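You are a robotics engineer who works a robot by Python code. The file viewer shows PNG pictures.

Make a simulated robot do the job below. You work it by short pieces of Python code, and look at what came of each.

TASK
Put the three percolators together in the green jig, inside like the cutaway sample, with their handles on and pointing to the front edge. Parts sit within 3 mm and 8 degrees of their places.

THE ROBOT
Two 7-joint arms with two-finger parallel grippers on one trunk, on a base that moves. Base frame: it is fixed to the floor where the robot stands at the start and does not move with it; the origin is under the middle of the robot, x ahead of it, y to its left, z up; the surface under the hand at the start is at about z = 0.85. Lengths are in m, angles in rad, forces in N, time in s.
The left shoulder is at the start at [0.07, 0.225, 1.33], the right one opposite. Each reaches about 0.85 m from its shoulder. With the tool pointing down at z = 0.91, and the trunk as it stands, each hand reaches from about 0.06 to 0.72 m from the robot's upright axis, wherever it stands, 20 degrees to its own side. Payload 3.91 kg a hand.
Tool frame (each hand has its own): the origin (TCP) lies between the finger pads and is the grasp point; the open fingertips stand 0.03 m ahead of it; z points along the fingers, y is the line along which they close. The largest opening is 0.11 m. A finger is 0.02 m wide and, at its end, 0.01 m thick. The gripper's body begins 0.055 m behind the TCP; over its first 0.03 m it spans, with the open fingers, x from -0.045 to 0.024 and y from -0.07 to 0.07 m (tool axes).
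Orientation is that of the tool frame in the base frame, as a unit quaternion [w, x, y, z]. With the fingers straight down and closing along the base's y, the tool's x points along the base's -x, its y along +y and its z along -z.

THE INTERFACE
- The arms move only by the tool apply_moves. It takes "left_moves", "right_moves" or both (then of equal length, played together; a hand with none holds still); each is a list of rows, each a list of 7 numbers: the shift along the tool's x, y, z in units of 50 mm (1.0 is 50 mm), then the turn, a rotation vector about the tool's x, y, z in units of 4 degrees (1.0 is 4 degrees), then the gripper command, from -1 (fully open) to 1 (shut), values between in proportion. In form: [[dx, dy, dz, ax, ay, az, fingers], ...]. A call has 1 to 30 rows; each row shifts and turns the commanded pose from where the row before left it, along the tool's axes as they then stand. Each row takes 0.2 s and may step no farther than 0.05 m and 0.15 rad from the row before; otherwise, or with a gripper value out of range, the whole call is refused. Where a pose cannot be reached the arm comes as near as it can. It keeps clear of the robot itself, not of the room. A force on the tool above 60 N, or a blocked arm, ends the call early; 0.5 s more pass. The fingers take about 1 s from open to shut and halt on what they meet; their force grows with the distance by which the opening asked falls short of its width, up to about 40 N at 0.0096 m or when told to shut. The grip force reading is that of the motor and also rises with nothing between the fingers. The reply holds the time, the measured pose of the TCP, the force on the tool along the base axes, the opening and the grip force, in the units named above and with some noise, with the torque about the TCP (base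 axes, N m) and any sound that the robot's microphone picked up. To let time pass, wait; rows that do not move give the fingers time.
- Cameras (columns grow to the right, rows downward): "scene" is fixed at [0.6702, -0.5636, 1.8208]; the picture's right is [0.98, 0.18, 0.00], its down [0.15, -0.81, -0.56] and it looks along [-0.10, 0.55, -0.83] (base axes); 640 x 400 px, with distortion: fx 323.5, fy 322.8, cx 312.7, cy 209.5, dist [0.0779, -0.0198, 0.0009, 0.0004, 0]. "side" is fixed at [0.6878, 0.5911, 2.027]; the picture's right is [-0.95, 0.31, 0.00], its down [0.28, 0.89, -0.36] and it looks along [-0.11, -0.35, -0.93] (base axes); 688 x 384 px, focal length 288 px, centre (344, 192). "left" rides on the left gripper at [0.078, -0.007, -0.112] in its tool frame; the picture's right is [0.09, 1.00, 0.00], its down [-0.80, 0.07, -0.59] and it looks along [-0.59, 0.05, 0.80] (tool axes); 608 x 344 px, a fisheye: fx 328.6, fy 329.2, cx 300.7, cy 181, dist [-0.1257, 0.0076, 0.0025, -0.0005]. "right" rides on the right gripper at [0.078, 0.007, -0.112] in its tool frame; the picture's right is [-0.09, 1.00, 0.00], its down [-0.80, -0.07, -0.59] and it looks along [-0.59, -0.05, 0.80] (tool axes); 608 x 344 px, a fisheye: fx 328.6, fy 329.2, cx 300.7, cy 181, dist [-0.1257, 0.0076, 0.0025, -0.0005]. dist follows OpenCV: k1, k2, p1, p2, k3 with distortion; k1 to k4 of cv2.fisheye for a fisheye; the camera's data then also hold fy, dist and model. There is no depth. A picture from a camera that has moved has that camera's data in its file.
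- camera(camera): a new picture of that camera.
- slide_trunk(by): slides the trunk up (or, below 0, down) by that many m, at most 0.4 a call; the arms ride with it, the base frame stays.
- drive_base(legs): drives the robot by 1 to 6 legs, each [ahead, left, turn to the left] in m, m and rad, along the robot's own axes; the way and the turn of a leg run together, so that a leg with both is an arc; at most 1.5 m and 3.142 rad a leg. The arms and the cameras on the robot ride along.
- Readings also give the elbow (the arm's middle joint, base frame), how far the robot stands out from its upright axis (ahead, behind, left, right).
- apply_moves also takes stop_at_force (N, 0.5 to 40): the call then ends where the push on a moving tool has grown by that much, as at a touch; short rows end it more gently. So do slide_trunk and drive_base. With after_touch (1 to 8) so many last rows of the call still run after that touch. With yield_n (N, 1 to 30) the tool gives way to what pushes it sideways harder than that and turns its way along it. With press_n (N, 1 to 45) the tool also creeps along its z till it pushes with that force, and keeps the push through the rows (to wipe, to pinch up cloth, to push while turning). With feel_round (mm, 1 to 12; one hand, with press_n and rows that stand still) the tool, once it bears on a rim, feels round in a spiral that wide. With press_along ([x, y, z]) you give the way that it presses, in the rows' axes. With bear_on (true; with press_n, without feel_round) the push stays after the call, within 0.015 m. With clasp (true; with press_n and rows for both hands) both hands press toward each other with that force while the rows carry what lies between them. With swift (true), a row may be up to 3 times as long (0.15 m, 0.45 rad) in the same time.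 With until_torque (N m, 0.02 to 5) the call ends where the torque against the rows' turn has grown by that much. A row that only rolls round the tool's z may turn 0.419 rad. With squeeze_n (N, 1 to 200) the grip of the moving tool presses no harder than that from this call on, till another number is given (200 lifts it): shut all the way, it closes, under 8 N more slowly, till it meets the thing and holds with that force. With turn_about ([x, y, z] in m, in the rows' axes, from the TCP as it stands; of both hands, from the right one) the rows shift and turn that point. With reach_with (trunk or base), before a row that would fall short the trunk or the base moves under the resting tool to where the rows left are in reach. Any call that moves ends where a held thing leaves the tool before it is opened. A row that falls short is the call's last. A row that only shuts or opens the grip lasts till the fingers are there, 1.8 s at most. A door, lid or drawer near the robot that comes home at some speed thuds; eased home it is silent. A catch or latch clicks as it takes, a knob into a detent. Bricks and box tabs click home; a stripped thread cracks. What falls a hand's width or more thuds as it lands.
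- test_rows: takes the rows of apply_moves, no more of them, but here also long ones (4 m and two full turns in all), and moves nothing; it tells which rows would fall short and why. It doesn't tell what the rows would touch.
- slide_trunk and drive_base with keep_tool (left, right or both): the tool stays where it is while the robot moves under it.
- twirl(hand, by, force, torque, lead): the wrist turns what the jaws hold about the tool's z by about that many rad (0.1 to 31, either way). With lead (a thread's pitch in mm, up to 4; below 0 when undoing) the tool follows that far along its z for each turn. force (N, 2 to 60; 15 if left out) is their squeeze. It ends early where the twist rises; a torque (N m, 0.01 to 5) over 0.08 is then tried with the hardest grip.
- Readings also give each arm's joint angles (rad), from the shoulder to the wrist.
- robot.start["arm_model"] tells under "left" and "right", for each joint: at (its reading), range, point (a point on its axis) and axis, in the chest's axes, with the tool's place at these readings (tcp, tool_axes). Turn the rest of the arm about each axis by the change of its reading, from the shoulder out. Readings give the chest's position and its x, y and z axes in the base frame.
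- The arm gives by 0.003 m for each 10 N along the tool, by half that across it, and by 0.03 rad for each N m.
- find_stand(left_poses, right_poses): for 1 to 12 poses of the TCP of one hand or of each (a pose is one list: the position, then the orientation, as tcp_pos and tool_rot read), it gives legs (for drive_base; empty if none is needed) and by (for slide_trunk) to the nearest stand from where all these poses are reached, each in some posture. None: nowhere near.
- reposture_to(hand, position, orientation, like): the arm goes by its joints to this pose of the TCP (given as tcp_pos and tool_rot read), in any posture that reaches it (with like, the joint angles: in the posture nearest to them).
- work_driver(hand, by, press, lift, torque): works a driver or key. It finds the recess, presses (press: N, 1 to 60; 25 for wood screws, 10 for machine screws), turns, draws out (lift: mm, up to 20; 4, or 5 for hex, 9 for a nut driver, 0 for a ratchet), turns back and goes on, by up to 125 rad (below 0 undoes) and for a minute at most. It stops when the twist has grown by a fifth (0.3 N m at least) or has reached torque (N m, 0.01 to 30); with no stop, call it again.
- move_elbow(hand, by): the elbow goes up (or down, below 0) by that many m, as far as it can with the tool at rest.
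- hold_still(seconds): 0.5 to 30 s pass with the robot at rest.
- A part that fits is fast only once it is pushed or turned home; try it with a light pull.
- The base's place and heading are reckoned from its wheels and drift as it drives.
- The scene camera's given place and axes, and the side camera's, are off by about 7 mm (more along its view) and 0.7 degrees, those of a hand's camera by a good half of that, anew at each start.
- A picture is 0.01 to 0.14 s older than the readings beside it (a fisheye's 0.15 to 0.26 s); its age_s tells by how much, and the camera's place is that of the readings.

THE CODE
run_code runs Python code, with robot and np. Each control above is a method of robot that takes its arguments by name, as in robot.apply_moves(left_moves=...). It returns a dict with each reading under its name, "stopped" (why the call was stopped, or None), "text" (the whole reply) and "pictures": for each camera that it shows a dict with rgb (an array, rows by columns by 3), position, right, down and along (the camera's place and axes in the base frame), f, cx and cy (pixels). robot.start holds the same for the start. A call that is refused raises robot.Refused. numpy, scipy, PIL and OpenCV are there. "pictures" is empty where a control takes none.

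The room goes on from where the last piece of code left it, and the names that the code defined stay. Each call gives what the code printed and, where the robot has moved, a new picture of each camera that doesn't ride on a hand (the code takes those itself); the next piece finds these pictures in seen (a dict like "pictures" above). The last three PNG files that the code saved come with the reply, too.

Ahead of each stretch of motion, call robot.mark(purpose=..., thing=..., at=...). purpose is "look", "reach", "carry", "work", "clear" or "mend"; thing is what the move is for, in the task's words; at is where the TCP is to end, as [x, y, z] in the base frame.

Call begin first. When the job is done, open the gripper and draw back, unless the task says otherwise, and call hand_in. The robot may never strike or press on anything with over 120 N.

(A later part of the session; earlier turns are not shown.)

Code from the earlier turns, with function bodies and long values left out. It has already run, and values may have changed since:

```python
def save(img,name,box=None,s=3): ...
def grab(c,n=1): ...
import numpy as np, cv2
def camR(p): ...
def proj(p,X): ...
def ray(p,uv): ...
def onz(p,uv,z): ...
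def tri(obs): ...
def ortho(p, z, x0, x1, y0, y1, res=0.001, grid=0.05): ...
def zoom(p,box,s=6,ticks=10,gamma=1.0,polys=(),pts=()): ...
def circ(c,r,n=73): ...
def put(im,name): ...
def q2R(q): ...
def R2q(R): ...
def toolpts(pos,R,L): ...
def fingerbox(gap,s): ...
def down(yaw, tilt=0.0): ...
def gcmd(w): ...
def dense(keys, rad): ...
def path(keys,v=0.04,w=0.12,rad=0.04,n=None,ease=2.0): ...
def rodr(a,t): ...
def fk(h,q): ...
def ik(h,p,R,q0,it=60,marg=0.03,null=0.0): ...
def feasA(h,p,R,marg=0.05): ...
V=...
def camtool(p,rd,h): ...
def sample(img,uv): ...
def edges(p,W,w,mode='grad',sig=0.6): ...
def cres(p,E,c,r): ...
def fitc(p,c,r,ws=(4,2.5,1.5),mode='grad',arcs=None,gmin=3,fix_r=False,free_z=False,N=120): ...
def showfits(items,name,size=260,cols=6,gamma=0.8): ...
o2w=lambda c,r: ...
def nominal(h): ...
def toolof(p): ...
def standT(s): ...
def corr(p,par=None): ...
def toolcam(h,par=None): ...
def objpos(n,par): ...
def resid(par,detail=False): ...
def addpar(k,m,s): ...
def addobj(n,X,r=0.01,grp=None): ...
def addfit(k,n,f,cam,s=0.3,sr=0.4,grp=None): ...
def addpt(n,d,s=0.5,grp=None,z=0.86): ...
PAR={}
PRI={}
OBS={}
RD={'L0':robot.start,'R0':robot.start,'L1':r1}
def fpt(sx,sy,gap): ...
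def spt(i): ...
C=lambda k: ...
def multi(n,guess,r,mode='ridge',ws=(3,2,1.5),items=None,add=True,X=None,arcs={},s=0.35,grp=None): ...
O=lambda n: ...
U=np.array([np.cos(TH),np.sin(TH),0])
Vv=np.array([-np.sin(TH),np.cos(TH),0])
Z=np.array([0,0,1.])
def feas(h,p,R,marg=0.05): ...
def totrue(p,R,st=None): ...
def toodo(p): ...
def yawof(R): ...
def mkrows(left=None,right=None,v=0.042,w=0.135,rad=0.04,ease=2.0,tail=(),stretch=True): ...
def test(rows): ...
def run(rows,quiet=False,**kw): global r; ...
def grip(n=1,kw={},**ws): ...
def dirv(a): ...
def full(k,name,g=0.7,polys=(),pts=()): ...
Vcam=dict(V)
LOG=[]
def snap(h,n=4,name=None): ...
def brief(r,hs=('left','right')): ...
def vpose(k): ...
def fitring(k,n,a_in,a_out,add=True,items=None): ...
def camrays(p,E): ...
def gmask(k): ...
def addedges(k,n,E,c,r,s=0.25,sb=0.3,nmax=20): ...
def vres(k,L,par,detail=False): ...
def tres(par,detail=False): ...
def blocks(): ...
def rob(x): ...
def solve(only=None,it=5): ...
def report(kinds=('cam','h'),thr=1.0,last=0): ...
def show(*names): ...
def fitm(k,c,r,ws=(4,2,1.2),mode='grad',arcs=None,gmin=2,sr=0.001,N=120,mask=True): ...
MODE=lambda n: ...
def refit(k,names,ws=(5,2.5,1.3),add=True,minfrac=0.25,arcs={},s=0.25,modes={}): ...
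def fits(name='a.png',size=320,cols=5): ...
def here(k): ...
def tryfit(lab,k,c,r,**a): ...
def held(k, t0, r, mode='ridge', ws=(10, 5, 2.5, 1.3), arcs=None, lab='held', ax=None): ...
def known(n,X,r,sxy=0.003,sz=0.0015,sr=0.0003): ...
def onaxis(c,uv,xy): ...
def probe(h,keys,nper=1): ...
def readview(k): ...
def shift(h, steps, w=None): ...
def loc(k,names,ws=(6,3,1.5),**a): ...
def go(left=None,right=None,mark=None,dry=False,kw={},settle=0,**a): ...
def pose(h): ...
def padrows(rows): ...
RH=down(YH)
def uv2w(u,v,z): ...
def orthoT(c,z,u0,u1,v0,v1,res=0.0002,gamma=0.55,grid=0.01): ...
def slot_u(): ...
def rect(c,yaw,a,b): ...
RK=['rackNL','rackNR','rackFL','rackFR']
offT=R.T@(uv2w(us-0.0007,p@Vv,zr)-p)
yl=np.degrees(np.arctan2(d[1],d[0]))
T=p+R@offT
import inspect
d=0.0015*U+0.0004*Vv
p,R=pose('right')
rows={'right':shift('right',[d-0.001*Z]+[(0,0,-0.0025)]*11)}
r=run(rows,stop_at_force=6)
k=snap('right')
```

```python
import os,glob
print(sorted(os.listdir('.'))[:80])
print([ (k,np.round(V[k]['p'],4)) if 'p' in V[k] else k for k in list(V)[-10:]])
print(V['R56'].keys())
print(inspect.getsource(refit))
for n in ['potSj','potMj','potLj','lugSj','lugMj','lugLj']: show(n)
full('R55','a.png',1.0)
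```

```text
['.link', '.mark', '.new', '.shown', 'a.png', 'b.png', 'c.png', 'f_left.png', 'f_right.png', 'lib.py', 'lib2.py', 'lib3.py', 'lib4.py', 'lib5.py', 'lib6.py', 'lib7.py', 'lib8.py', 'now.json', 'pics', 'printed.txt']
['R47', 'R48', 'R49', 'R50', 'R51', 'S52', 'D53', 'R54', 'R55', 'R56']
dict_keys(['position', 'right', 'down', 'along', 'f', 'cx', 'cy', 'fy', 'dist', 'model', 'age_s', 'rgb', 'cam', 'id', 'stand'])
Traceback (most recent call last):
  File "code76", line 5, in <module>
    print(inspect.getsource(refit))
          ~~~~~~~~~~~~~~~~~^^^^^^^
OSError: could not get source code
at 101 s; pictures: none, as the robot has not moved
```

```python
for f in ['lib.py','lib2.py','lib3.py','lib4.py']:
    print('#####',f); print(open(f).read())
full('R55','a.png',1.0)
```

```text
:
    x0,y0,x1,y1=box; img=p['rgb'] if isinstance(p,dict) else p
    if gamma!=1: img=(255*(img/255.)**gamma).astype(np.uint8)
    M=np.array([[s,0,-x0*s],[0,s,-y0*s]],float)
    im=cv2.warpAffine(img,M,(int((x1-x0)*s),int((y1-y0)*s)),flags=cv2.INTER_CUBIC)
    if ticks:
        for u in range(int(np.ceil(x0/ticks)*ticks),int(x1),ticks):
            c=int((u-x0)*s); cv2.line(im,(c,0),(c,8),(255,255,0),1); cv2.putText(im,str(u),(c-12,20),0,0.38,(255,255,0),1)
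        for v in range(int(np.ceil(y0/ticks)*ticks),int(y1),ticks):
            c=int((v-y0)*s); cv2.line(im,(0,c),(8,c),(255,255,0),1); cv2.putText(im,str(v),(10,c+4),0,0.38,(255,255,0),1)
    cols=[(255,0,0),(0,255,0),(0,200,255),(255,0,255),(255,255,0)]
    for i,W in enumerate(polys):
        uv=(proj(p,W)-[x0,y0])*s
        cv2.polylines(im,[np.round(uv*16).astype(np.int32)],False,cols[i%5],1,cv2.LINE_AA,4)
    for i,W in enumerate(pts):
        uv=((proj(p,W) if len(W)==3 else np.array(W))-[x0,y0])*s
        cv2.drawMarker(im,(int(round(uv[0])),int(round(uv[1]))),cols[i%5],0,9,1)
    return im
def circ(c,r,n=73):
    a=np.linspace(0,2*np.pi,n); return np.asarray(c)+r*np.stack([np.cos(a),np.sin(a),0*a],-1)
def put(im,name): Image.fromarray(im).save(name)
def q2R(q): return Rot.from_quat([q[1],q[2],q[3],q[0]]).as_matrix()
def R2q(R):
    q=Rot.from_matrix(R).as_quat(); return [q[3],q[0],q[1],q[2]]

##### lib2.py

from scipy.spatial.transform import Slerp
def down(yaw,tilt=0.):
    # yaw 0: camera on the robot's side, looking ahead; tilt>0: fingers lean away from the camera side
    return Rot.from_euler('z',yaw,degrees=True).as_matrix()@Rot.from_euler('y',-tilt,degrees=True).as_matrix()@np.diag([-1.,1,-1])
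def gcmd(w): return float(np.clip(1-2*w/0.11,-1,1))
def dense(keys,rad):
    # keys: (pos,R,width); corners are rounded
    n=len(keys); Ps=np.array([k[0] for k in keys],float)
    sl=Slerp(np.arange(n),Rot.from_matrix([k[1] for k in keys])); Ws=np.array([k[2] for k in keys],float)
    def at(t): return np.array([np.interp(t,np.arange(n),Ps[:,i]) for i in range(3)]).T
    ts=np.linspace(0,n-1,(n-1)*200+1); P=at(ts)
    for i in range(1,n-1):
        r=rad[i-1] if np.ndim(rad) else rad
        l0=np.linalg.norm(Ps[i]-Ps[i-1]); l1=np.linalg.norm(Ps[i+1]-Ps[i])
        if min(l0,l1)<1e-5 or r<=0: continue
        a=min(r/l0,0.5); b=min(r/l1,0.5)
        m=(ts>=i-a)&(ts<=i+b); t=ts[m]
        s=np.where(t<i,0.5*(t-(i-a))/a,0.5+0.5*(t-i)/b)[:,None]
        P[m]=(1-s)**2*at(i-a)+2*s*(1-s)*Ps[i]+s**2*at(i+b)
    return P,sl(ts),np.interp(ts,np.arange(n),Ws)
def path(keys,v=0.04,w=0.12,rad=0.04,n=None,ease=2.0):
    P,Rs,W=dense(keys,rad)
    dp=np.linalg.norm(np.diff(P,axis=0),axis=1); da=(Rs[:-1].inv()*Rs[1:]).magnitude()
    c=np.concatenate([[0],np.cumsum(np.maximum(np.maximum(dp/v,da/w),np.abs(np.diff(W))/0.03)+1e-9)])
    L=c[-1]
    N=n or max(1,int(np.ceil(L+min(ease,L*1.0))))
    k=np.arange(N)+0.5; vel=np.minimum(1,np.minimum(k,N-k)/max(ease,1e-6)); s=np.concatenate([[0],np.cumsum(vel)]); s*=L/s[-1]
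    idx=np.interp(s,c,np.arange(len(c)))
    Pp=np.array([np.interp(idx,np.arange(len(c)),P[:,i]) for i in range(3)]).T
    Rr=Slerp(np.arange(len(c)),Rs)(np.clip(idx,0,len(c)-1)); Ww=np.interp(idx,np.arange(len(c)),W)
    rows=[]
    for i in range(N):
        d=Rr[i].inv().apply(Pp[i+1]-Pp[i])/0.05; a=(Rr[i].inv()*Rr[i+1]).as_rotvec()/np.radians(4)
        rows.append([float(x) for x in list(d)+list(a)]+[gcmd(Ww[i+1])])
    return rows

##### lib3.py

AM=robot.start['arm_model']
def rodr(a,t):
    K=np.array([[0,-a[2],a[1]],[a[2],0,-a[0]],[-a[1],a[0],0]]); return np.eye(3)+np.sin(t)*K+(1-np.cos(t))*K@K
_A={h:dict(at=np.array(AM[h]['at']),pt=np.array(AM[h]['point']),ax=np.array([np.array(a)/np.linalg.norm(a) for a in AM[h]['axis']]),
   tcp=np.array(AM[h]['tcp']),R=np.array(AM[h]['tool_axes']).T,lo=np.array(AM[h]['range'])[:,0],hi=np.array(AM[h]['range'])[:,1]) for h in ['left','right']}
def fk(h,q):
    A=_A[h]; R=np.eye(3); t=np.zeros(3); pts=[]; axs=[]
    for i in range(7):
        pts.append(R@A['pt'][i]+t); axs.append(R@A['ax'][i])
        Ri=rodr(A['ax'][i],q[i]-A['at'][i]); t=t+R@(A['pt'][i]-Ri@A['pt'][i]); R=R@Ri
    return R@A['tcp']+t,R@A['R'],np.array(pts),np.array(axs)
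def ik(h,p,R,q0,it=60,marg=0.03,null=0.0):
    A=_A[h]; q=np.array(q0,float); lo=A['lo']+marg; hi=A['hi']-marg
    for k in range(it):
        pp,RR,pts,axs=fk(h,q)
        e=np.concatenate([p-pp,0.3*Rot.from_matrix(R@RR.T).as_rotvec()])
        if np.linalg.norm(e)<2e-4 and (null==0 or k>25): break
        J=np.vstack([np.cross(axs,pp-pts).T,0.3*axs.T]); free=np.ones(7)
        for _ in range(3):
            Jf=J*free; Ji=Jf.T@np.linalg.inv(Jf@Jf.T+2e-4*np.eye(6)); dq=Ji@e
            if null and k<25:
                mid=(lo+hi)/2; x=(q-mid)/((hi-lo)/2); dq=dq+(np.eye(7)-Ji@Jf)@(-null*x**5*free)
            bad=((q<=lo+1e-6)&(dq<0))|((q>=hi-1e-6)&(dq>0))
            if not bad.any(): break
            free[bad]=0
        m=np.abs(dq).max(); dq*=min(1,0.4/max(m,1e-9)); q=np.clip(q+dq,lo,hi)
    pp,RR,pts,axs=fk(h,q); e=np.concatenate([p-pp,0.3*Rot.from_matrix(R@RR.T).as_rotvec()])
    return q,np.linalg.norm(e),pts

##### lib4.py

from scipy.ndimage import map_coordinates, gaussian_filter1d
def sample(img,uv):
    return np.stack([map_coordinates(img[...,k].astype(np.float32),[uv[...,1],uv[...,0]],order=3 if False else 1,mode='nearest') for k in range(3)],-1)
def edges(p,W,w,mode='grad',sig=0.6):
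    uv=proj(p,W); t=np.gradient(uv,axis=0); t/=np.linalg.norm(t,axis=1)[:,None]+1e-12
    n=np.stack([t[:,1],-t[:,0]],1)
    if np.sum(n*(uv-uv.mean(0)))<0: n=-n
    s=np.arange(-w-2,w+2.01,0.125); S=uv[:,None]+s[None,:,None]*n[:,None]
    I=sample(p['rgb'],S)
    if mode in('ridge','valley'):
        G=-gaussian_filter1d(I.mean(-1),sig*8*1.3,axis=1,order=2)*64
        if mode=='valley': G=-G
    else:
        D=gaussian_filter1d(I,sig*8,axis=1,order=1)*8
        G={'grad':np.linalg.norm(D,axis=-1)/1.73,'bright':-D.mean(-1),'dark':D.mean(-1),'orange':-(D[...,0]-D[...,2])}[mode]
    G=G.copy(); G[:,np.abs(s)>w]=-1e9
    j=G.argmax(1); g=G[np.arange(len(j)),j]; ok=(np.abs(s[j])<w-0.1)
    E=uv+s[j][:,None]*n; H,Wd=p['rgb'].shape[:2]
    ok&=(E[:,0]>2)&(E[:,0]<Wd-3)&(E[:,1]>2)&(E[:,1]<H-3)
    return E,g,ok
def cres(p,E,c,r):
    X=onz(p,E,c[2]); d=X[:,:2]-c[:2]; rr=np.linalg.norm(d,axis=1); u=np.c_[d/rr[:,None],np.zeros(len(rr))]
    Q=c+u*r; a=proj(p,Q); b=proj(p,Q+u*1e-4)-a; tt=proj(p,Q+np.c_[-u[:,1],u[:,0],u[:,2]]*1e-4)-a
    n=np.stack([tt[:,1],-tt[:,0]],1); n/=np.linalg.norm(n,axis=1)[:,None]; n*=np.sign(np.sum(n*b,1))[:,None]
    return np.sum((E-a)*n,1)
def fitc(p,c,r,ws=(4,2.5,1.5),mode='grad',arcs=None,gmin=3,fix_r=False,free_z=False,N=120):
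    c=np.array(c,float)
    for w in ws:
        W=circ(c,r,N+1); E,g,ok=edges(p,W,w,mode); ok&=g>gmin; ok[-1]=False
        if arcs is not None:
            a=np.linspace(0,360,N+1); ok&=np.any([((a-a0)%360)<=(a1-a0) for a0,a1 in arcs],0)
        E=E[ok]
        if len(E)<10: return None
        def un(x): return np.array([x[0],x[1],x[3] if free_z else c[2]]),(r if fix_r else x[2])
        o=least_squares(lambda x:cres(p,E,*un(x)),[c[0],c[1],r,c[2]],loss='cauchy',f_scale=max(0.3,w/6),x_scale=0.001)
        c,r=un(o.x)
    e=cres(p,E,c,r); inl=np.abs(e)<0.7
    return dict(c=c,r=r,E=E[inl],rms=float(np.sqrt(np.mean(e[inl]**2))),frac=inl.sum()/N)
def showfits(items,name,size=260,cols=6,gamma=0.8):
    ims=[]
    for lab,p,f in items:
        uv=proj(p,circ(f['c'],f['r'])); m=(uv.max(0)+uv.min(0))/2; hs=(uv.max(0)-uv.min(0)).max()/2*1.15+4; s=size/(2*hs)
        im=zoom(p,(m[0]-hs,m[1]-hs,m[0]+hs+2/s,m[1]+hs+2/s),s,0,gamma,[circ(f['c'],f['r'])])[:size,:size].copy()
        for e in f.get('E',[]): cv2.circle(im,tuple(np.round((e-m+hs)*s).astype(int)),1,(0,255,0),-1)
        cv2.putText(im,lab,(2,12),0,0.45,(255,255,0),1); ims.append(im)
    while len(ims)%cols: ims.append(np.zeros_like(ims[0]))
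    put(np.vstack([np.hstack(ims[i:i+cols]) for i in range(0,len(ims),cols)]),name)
at 101 s; pictures: a.png
```

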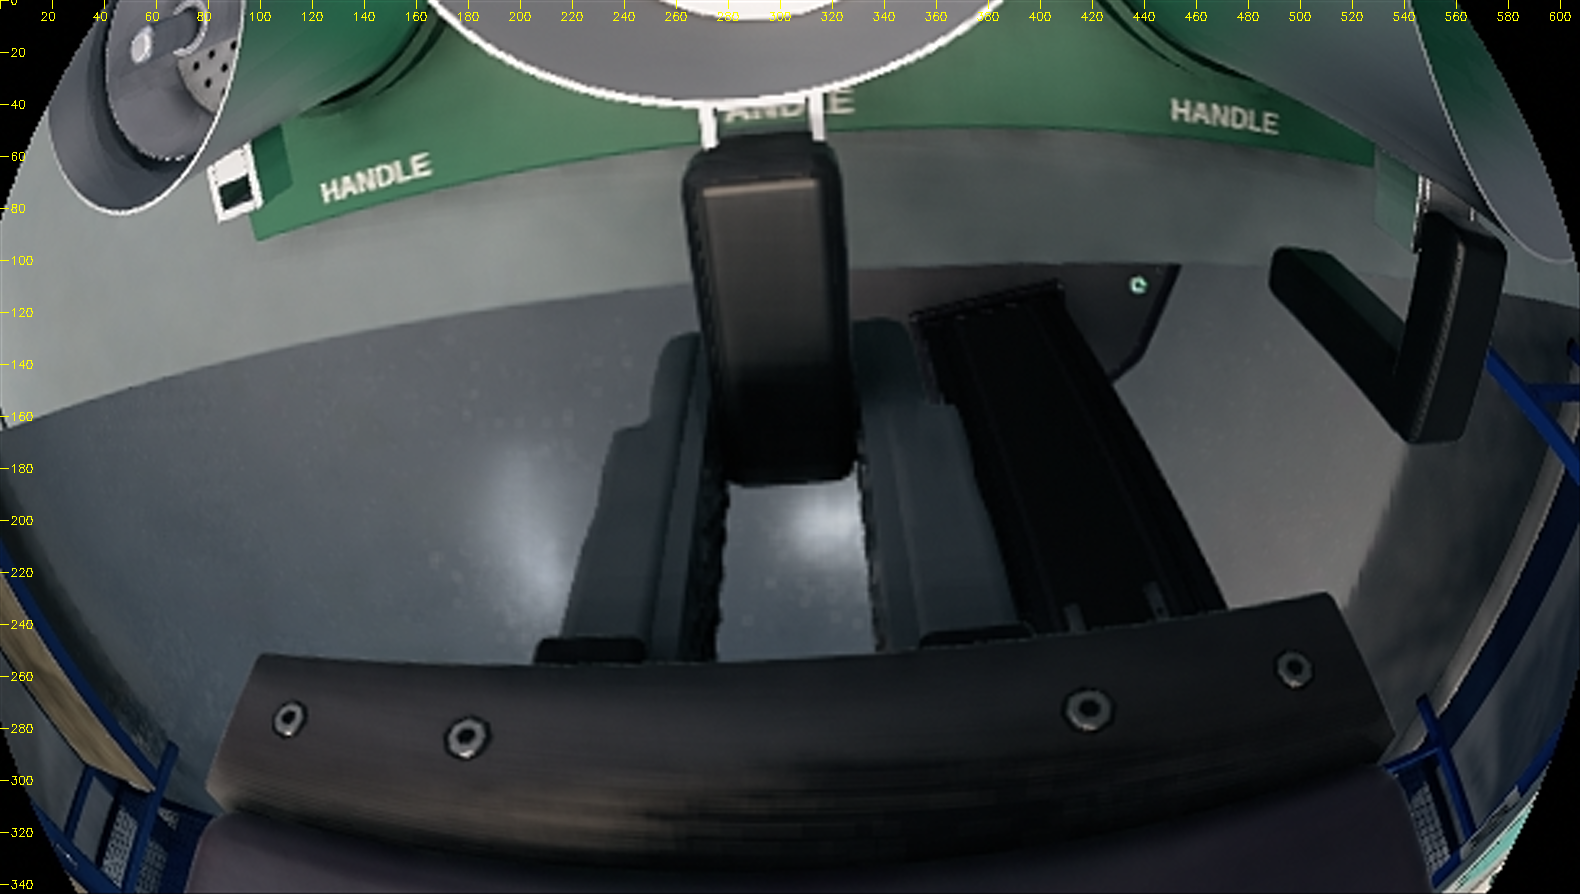

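```python
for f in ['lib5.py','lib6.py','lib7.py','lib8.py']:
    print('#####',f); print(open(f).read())
for n in ['potSj','potMj','potLj','lugSj','lugMj','lugLj']: show(n)
```

```text
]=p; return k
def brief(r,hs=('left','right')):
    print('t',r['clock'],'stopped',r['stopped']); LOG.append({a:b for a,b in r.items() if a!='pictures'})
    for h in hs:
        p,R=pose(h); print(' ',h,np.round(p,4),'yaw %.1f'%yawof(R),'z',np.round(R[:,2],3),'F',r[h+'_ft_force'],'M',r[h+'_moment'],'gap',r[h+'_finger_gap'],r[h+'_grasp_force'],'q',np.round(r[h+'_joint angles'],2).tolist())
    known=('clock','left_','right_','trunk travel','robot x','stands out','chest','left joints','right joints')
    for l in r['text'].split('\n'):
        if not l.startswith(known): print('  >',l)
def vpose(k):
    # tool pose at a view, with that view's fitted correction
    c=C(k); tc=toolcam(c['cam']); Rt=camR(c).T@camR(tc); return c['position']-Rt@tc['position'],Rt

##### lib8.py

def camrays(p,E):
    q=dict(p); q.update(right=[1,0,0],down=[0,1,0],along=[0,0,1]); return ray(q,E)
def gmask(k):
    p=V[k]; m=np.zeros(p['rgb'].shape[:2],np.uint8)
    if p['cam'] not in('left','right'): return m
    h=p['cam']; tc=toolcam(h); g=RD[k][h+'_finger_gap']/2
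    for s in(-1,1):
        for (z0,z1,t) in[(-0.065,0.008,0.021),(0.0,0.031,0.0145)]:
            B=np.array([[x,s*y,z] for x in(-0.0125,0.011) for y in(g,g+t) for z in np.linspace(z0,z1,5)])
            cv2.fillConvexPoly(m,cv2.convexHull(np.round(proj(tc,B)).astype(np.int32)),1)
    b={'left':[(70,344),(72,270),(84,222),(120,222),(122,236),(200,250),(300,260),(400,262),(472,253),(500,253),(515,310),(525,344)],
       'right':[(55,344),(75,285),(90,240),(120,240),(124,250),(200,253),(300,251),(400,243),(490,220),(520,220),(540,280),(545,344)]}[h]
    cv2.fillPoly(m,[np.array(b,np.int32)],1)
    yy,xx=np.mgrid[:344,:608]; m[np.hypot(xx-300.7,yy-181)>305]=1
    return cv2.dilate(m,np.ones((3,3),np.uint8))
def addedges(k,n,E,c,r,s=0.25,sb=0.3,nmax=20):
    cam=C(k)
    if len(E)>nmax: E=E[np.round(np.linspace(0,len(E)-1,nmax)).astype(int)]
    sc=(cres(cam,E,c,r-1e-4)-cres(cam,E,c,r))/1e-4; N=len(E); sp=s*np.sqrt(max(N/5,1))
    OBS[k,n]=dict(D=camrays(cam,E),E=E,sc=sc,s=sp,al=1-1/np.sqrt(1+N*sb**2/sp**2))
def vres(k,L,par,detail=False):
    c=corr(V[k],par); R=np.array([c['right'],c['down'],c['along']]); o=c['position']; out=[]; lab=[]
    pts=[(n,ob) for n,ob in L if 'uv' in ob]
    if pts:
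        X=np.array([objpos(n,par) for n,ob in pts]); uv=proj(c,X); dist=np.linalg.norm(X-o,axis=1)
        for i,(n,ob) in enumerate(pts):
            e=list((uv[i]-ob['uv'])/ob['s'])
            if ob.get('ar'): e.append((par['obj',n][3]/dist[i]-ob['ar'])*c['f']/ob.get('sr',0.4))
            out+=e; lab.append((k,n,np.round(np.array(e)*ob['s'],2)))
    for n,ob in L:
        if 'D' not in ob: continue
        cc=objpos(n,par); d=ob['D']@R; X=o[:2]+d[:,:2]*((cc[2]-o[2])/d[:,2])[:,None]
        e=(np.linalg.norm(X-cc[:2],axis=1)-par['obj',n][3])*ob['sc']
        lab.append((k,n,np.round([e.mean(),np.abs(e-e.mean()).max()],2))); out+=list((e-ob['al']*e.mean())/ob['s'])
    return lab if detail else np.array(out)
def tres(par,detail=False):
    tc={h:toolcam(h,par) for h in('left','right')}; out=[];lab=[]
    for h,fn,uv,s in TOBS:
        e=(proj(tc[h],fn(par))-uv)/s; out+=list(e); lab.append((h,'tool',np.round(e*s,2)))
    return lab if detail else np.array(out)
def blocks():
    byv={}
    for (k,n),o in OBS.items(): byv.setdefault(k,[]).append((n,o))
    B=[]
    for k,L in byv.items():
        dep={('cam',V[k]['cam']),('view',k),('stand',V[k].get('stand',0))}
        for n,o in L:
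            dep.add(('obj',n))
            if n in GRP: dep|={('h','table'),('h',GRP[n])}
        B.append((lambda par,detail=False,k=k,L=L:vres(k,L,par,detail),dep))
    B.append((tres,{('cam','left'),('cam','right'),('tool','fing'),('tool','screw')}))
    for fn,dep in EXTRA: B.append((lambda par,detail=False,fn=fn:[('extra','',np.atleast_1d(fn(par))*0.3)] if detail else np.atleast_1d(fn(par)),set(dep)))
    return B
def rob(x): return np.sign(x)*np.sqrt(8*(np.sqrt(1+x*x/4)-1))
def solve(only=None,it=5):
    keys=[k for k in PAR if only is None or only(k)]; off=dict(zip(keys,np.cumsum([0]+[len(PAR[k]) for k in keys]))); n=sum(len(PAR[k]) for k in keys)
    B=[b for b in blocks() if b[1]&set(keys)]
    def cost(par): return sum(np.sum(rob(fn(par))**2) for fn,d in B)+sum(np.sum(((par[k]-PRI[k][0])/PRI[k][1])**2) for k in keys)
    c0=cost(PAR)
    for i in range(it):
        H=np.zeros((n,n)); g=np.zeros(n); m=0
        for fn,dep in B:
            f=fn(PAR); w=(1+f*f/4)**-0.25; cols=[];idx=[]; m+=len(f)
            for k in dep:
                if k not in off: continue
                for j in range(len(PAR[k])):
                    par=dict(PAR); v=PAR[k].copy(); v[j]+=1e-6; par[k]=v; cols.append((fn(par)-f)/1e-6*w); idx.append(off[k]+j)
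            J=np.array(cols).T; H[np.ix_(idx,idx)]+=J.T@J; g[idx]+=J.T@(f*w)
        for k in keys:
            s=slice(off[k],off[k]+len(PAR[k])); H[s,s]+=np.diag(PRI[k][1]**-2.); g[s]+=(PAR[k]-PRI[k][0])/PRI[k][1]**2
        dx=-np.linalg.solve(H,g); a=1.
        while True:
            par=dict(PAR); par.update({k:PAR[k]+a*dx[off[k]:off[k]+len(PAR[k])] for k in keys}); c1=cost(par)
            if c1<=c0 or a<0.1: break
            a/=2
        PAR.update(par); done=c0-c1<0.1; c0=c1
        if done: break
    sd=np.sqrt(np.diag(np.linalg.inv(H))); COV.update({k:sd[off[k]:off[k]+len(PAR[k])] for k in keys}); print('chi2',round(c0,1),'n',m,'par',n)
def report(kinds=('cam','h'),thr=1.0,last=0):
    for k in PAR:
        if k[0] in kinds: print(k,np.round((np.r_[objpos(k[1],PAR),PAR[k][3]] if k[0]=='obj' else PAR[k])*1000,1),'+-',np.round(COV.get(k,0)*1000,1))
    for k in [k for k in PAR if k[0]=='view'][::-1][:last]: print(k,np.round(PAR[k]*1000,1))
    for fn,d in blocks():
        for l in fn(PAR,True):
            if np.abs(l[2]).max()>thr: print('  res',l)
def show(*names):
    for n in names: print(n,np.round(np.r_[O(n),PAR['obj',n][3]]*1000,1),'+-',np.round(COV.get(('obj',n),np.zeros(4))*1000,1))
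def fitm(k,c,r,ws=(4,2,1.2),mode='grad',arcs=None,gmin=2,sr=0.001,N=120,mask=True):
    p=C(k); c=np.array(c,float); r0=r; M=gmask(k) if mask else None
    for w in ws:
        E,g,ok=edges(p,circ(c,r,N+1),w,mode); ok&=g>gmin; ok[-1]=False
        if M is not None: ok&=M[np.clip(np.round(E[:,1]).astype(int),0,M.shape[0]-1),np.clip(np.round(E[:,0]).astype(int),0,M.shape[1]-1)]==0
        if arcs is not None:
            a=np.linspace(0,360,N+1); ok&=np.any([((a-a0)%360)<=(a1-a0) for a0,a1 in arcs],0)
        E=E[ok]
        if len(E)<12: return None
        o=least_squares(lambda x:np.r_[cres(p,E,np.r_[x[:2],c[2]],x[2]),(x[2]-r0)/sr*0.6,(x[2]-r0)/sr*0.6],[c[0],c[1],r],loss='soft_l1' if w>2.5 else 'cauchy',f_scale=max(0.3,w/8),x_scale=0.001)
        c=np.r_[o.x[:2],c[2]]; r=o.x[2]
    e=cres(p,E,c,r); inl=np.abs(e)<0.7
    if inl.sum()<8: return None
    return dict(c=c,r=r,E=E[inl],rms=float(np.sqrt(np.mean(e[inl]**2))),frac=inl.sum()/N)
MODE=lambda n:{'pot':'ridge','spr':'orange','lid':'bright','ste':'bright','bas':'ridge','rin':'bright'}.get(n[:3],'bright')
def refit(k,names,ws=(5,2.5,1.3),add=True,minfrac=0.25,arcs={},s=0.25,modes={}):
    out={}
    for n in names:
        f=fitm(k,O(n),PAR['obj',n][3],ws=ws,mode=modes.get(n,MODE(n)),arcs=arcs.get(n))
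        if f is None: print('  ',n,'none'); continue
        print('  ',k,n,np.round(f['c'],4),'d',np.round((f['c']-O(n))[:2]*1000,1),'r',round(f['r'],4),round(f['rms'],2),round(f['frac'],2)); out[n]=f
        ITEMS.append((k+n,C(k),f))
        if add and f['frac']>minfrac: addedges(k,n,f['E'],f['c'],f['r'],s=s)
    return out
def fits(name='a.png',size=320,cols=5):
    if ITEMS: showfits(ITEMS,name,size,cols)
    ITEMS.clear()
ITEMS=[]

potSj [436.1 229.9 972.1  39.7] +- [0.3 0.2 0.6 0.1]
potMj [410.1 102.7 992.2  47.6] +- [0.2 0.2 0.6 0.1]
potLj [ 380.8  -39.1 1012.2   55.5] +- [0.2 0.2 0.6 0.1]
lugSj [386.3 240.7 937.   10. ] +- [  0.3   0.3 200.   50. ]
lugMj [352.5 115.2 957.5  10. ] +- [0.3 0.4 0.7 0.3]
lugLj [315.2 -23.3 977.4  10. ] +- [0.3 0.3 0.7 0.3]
at 101 s; pictures: none, as the robot has not moved
```

```python
print(open('printed.txt').read()[-300:])
for k in ['R55','R56']:
    p,R=loc(k,['potSj','potMj','potLj'],minfrac=0.12)
    T=p+R@offT
    print(k,'tcp',p,'tongue',T,'d to lug u,v,z',(O('lugMj')-T)@U,(O('lugMj')-T)@Vv,(O('lugMj')-T)[2], 'zaxis',R[:,2])
print(offT)
for L in LOG[-14:]:
    print(L['clock'],L['stopped'],L['right_tcp_pos'],L['right_ft_force'],L['right_finger_gap'],[l for l in L['text'].split('\n') if 'heard' in l])
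print(os.listdir('pics')[-10:])
```

```text
R55 potSj [0.4361 0.2299 0.9721] d [-0.1 -0. ] r 0.0396 0.14 0.42
   R55 potMj [0.4104 0.1025 0.9922] d [ 0.3 -0.1] r 0.0478 0.24 0.27
   R55 potLj [ 0.3808 -0.039   1.0122] d [-0.   0.1] r 0.0556 0.12 0.18
chi2 12.1 n 64 par 6
  view R55 [-2.2  0.8 -0.1  0.4 -0.3 -1.6]
R55 tcp [0.30978875 0.12354966 0.99611382] tongue [0.35082008 0.11501243 0.9839482 ] d to lug u,v,z 0.0015604808653626344 0.000506969184118584 -0.026457398258778686 zaxis [-0.002289    0.00123059 -0.99999662]
   R56 potSj [0.4374 0.2298 0.9721] d [ 1.3 -0. ] r 0.0397 0.11 0.41
   R56 potMj [0.4111 0.1028 0.9922] d [1.1 0.1] r 0.0474 0.24 0.33
   R56 potLj [ 0.382  -0.0385  1.0122] d [1.2 0.6] r 0.0555 0.12 0.12
chi2 9.4 n 55 par 6
  view R56 [-1.1 -0.   0.3  0.9 -0.6 -0.5]
R56 tcp [0.31310615 0.12304944 0.98348527] tongue [0.35414695 0.11447626 0.97137704] d to lug u,v,z -0.0018061022907181871 0.0003597050417924141 -0.013886229192421329 zaxis [-0.00108849  0.00028098 -0.99999937]
[ 0.04194015 -0.00009284  0.01206114]
70.7 stopped in row 5 (right hand): the force on the tool changed by as much as was asked; the commanded pose now lies on the row's line, as far along as the tool got [0.3835, -0.0385, 1.0062] [-0.2, 1.1, -0.9] 0.0092 []
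71.5 None [0.3824, -0.0381, 1.0068] [0.0, -0.2, -0.4] 0.0282 []
76.3 None [0.615, -0.3157, 1.0176] [0.5, 0.1, -0.3] 0.0364 []
77.7 None [0.6118, -0.3165, 0.9677] [-0.4, -0.2, 0.3] 0.0343 []
78.5 None [0.6117, -0.3166, 0.9682] [-1.1, -0.1, -0.8] 0.0248 []
82.8 None [0.2752, -0.0141, 1.0323] [-0.1, -0.2, 0.1] 0.0248 []
83.8 None [0.275, -0.016, 1.0125] [-0.6, -0.2, 0.0] 0.0248 []
86.7 stopped in row 11 (right hand): the force on the tool changed by as much as was asked; the commanded pose now lies on the row's line, as far along as the tool got [0.2747, -0.0141, 0.9911] [0.0, 0.1, -1.1] 0.0248 ['heard: snap']
87.4 None [0.2744, -0.0147, 0.9913] [0.2, -0.1, -0.3] 0.0375 []
91.8 None [0.6243, -0.2636, 1.0156] [-0.1, 0.7, -0.3] 0.0345 []
93.4 None [0.6223, -0.2612, 0.9677] [0.2, -0.2, 0.1] 0.0317 []
94.2 None [0.6223, -0.2609, 0.9681] [-0.5, 0.2, 0.1] 0.0204 []
99.0 None [0.3124, 0.122, 0.9966] [0.3, 0.2, -0.7] 0.0204 []
101.2 stopped in row 9 (right hand): the force on the tool changed by as much as was asked; the commanded pose now lies on the row's line, as far along as the tool got [0.3136, 0.1226, 0.9832] [-0.2, 0.3, 1.0] 0.0204 []
['364_side.json', '374_right.png', '031_right.json', '488_right.png', '012_scene.json', '267_left.json', '453_scene.json', '084_left.png', '344_right.json', '439_right.json']
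at 101 s; pictures: none, as the robot has not moved
```

```python
d=-0.0017*U+0.0003*Vv
p,R=pose('right')
robot.mark(purpose='carry',thing='medium handle',at=[float(x) for x in p+d-0.014*Z])
r=run({'right':shift('right',[d*0.6+0.0005*Z,d*0.4,(0,0,0)])})
k=snap('right')
p,R=loc(k,['potSj','potMj','potLj'],minfrac=0.1)
T=p+R@offT
print(k,'tcp',p,'tongue',T,'d to lug u,v,z',(O('lugMj')-T)@U,(O('lugMj')-T)@Vv,(O('lugMj')-T)[2], 'zaxis',R[:,2])
put(zoom(C(k),(220,20,380,120),8,10,0.7),'a.png')
```

```text
t 101.9 stopped None
  right [0.3108 0.1235 0.984 ] yaw 167.9 z [-0.002  0.002 -1.   ] F [0.1, 1.2, 0.2] M [0.01, 0.0, -0.01] gap 0.0204 40.0 q [1.76, -0.25, -1.98, 1.7, -1.1, 0.13, 0.57]
   R57 potSj [0.436  0.231  0.9721] d [-0.1  1.1] r 0.0399 0.1 0.4
   R57 potMj [0.4096 0.1031 0.9922] d [-0.5  0.4] r 0.0478 0.22 0.32
   R57 potLj [ 0.3797 -0.0387  1.0122] d [-1.1  0.4] r 0.0555 0.03 0.12
chi2 10.5 n 54 par 6
  view R57 [ 0.7 -0.4 -0.4  1.6 -0.4 -1.7]
R57 tcp [0.31142925 0.1228982  0.98367309] tongue [0.352454   0.11430682 0.97152344] d to lug u,v,z -0.00018233439987037377 0.000867794832844756 -0.014032634690757884 zaxis [-0.00207119  0.00040851 -0.99999777]
at 102 s; pictures: scene, side, a.png
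```

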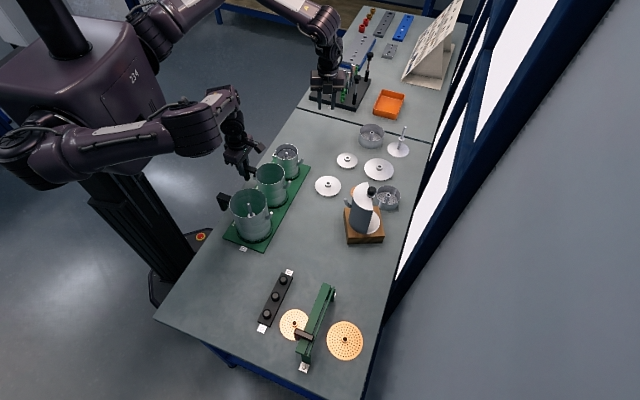

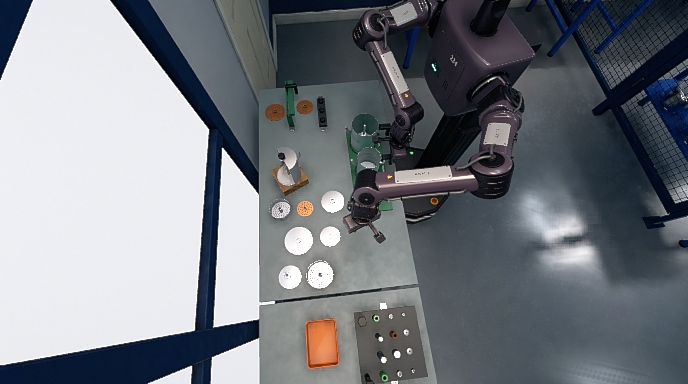

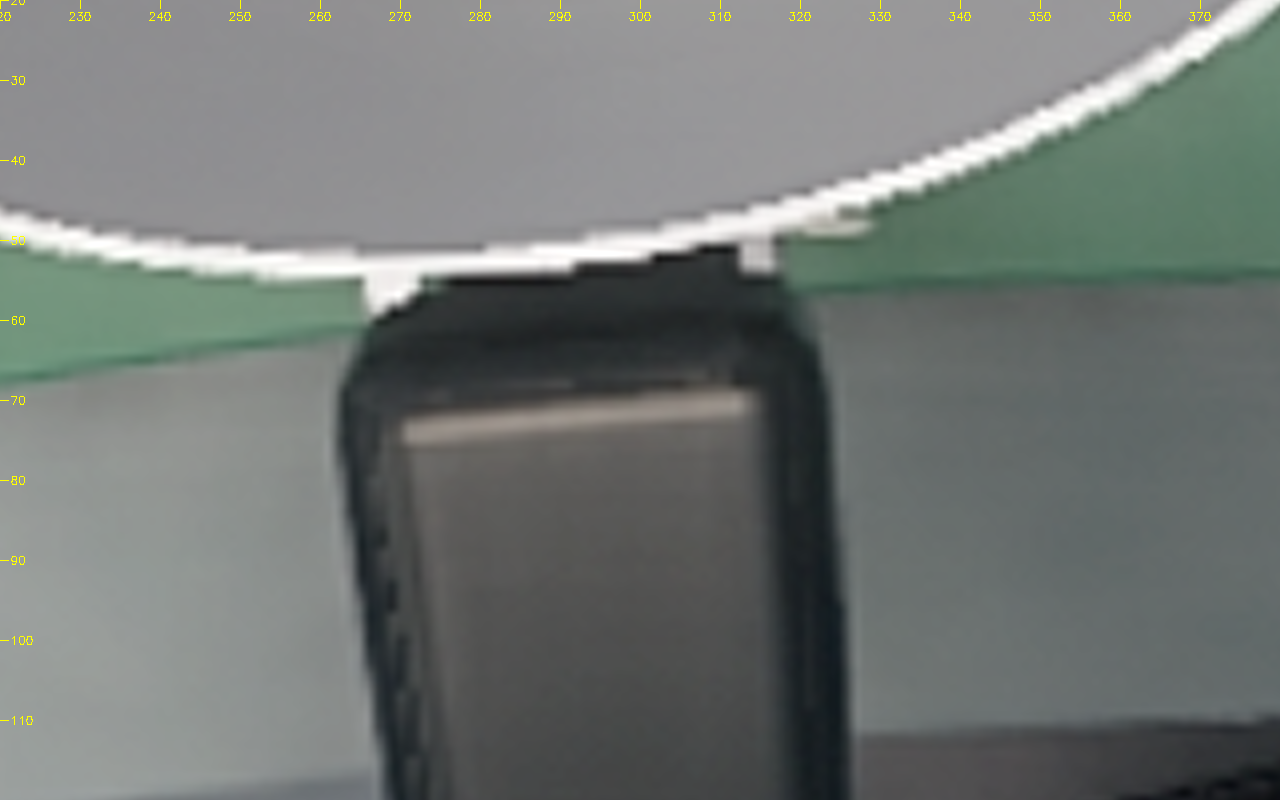

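```python
d=-0.0004*U+0.0006*Vv
p,R=pose('right')
robot.mark(purpose='carry',thing='medium handle',at=[float(x) for x in p+d-0.014*Z])
r=run({'right':shift('right',[d-0.001*Z]+[(0,0,-0.0025)]*7)},stop_at_force=6)
k=snap('right')
p,R=loc(k,['potSj','potMj','potLj'],minfrac=0.1)
T=p+R@offT
print(k,'tcp',p,'tongue',T,'d to lug u,v,z',(O('lugMj')-T)@U,(O('lugMj')-T)@Vv,(O('lugMj')-T)[2], 'zaxis',R[:,2])
full(k,'a.png')
```

```text
t 104.2 stopped stopped in row 8 (right hand): the force on the tool changed by as much as was asked; the commanded pose now lies on the row's line, as far along as the tool got
  right [0.3109 0.1239 0.9701] yaw 168.1 z [-0.007  0.003 -1.   ] F [-1.8, 0.2, 0.4] M [0.05, 0.13, 0.06] gap 0.0204 40.7 q [1.73, -0.26, -2.0, 1.67, -1.08, 0.11, 0.56]
  > heard: snap
  > stopped in row 8 (right hand): the force on the tool changed by as much as was asked; the commanded pose now lies on the row's line, as far along as the tool got
   R58 potSj [0.4374 0.2296 0.9721] d [ 1.2 -0.3] r 0.0399 0.11 0.36
   R58 potMj [0.4097 0.1025 0.9922] d [-0.3 -0.1] r 0.0477 0.28 0.32
   potLj none
chi2 32.0 n 40 par 6
  view R58 [ 0.2  0.  -0.1 -0.8  0.  -4.4]
R58 tcp [0.31102885 0.12365042 0.96999123] tongue [0.35203058 0.11528187 0.95761054] d to lug u,v,z 0.0004294149647394064 -1.562163775261001e-06 -0.00011972921065861453 zaxis [-0.00711855  0.003262   -0.99996934]
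at 104 s; pictures: scene, side, a.png
```

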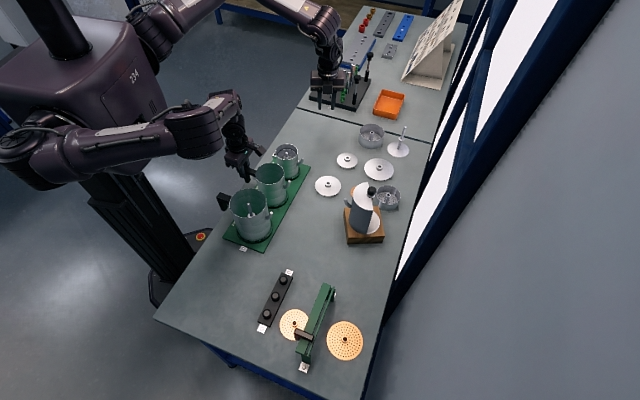

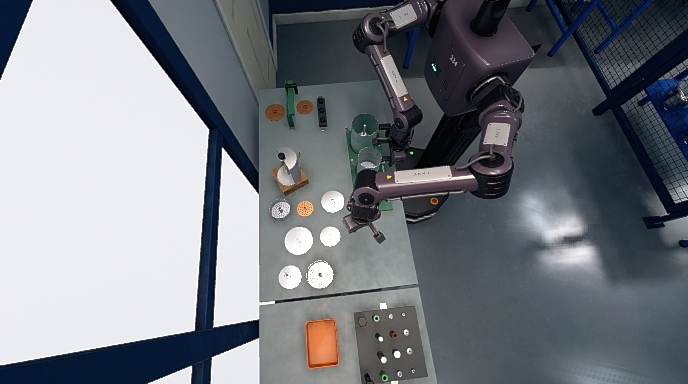

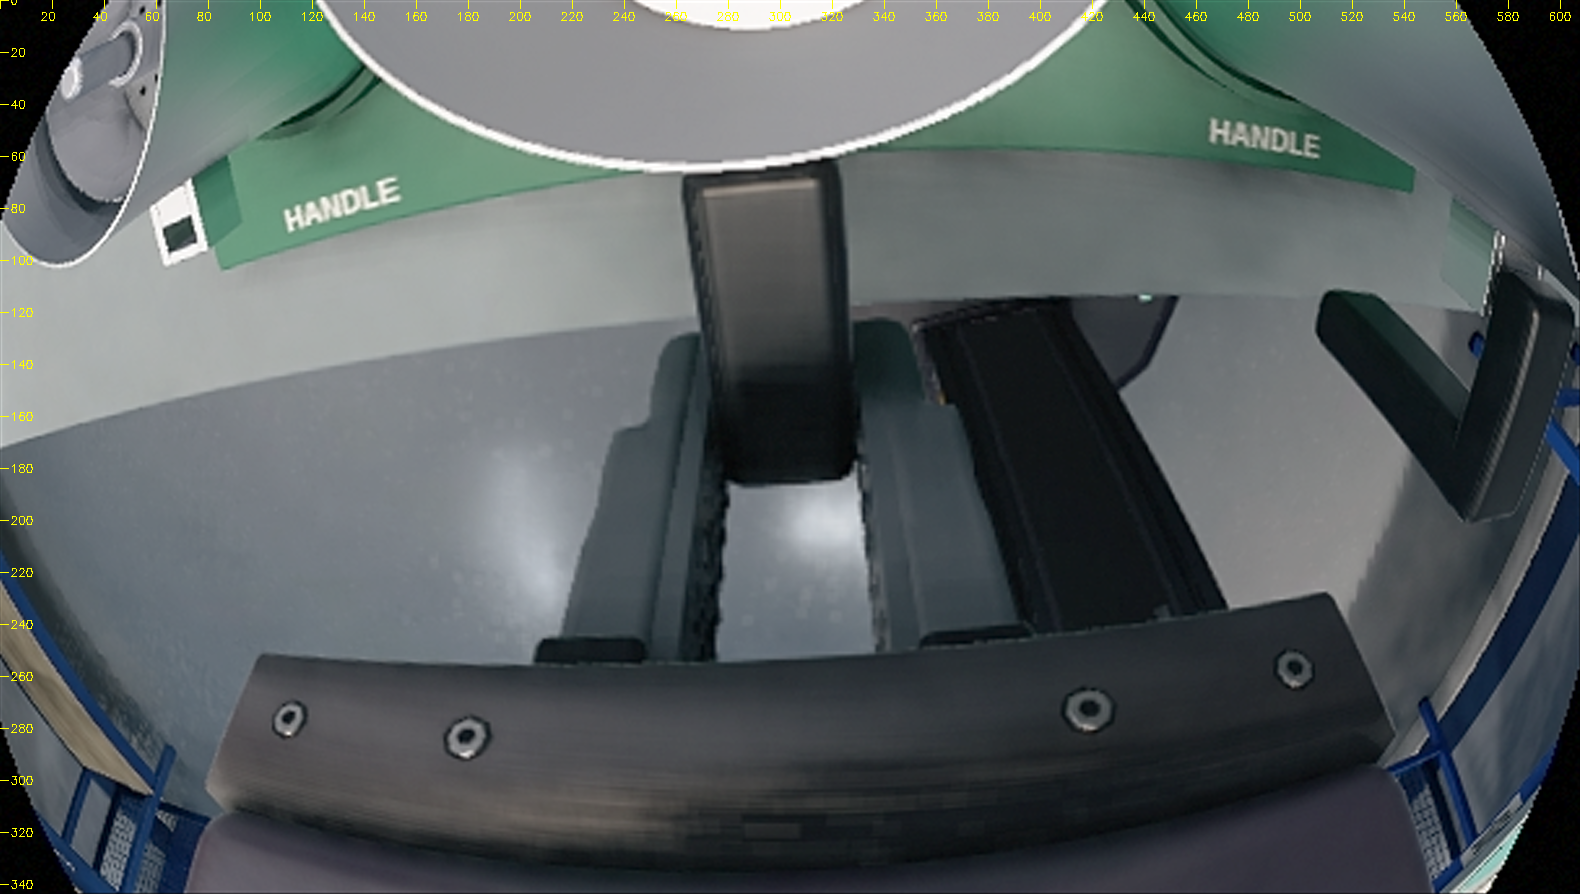

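```python
p,R=pose('right')
robot.mark(purpose='clear',thing='medium handle',at=[float(x) for x in p+0.09*Z])
grip(right=0.034)
tg=uv2w(0.664,-0.240,1.016)
r=go(right=[(p+np.array([0,0,0.10]),RH,0.034),(np.array([0.50,-0.20,1.085]),RH,0.034),(tg+0.04*Z,RH,0.032),(tg,RH,0.032)],mark=('reach','small handle'),rad=[0.04,0.1,0.03],settle=1)
k=snap('right'); print(k)
full(k,'a.png',0.8,pts=[O(n) for n in RK]+[O('knob%d'%i) for i in (1,2,3)],polys=[circ(O(n),PAR['obj',n][3]) for n in ['sprM','sprL']])
print({kk:[n for (k2,n) in OBS if k2==kk] for kk in ['R48','R49','R50','R51','R54']})
```

```text
t 104.9 stopped None
  right [0.3105 0.1229 0.9698] yaw 167.7 z [-0.002  0.002 -1.   ] F [0.3, -0.4, 0.5] M [-0.02, 0.01, -0.01] gap 0.0344 0.1 q [1.73, -0.25, -2.0, 1.68, -1.08, 0.1, 0.56]
rows 20 every row is in reach
t 110.0 stopped None
  right [ 0.6023 -0.3677  1.0167] yaw 168.3 z [-0.    -0.002 -1.   ] F [-0.7, 0.3, 0.3] M [-0.02, 0.0, 0.01] gap 0.0325 0.2 q [1.78, 0.64, -2.23, 1.03, -1.18, 0.41, -0.95]
R59
{'R48': ['potLj', 'potMj'], 'R49': ['potLj', 'potMj'], 'R50': ['potLj', 'potMj', 'lugMj'], 'R51': ['sprM', 'lidM', 'rackNL', 'rackNR', 'rackFL', 'rackFR', 'knob1', 'knob2'], 'R54': ['rackNL', 'rackNR', 'rackFL', 'rackFR', 'knob3']}
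at 110 s; pictures: scene, side, a.png
```

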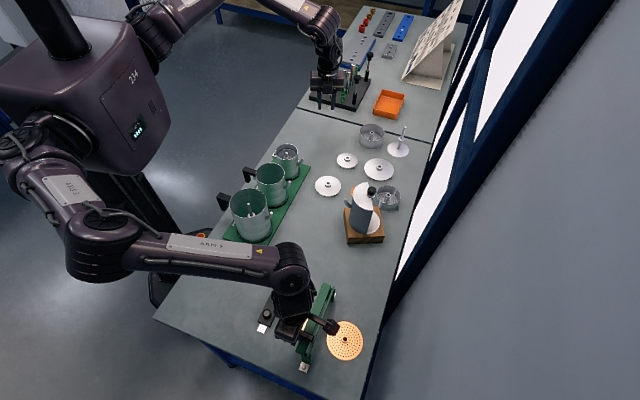

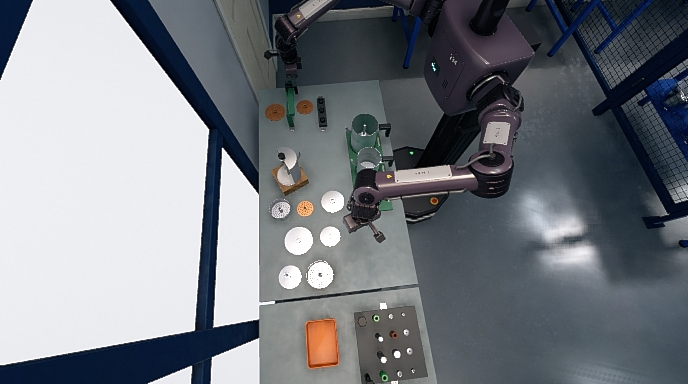

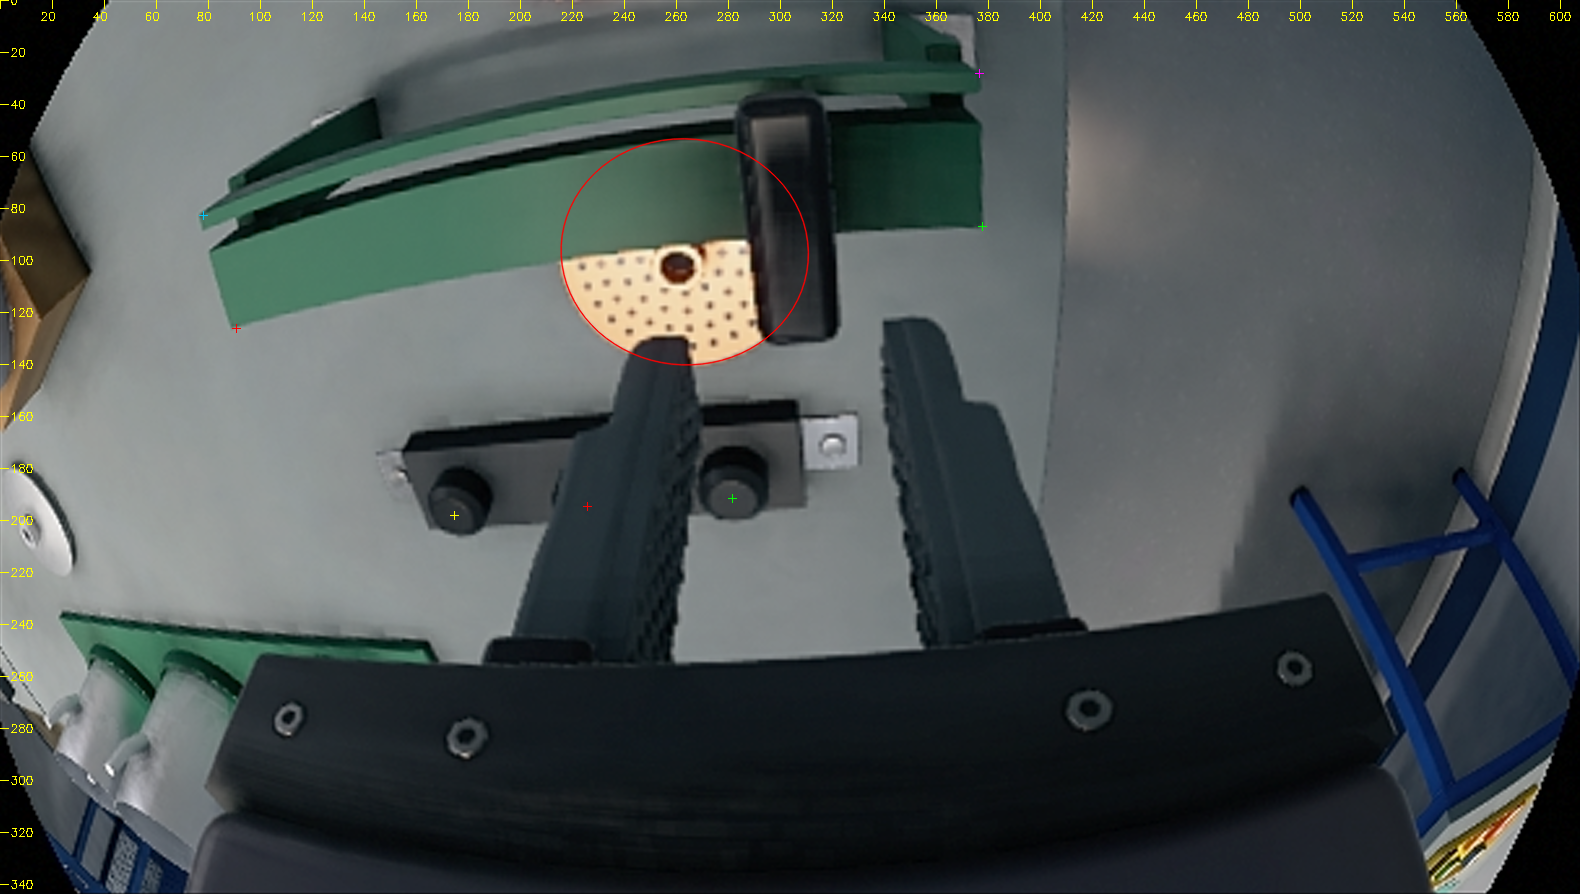

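```python
put(zoom(C(k),(260,15,400,145),8,10,0.7,pts=[O(n) for n in RK]),'a.png')
put(zoom(C(k),(60,60,130,140),10,10,0.7,pts=[O(n) for n in RK]),'b.png')
for n in RK: print(n,proj(C(k),O(n)))
```

```text
rackNL [ 90.67613801 126.07224901]
rackNR [377.78355431  87.10198348]
rackFL [78.17171707 82.73325944]
rackFR [376.56964452  28.21501778]
at 110 s; pictures: a.png, b.png
```

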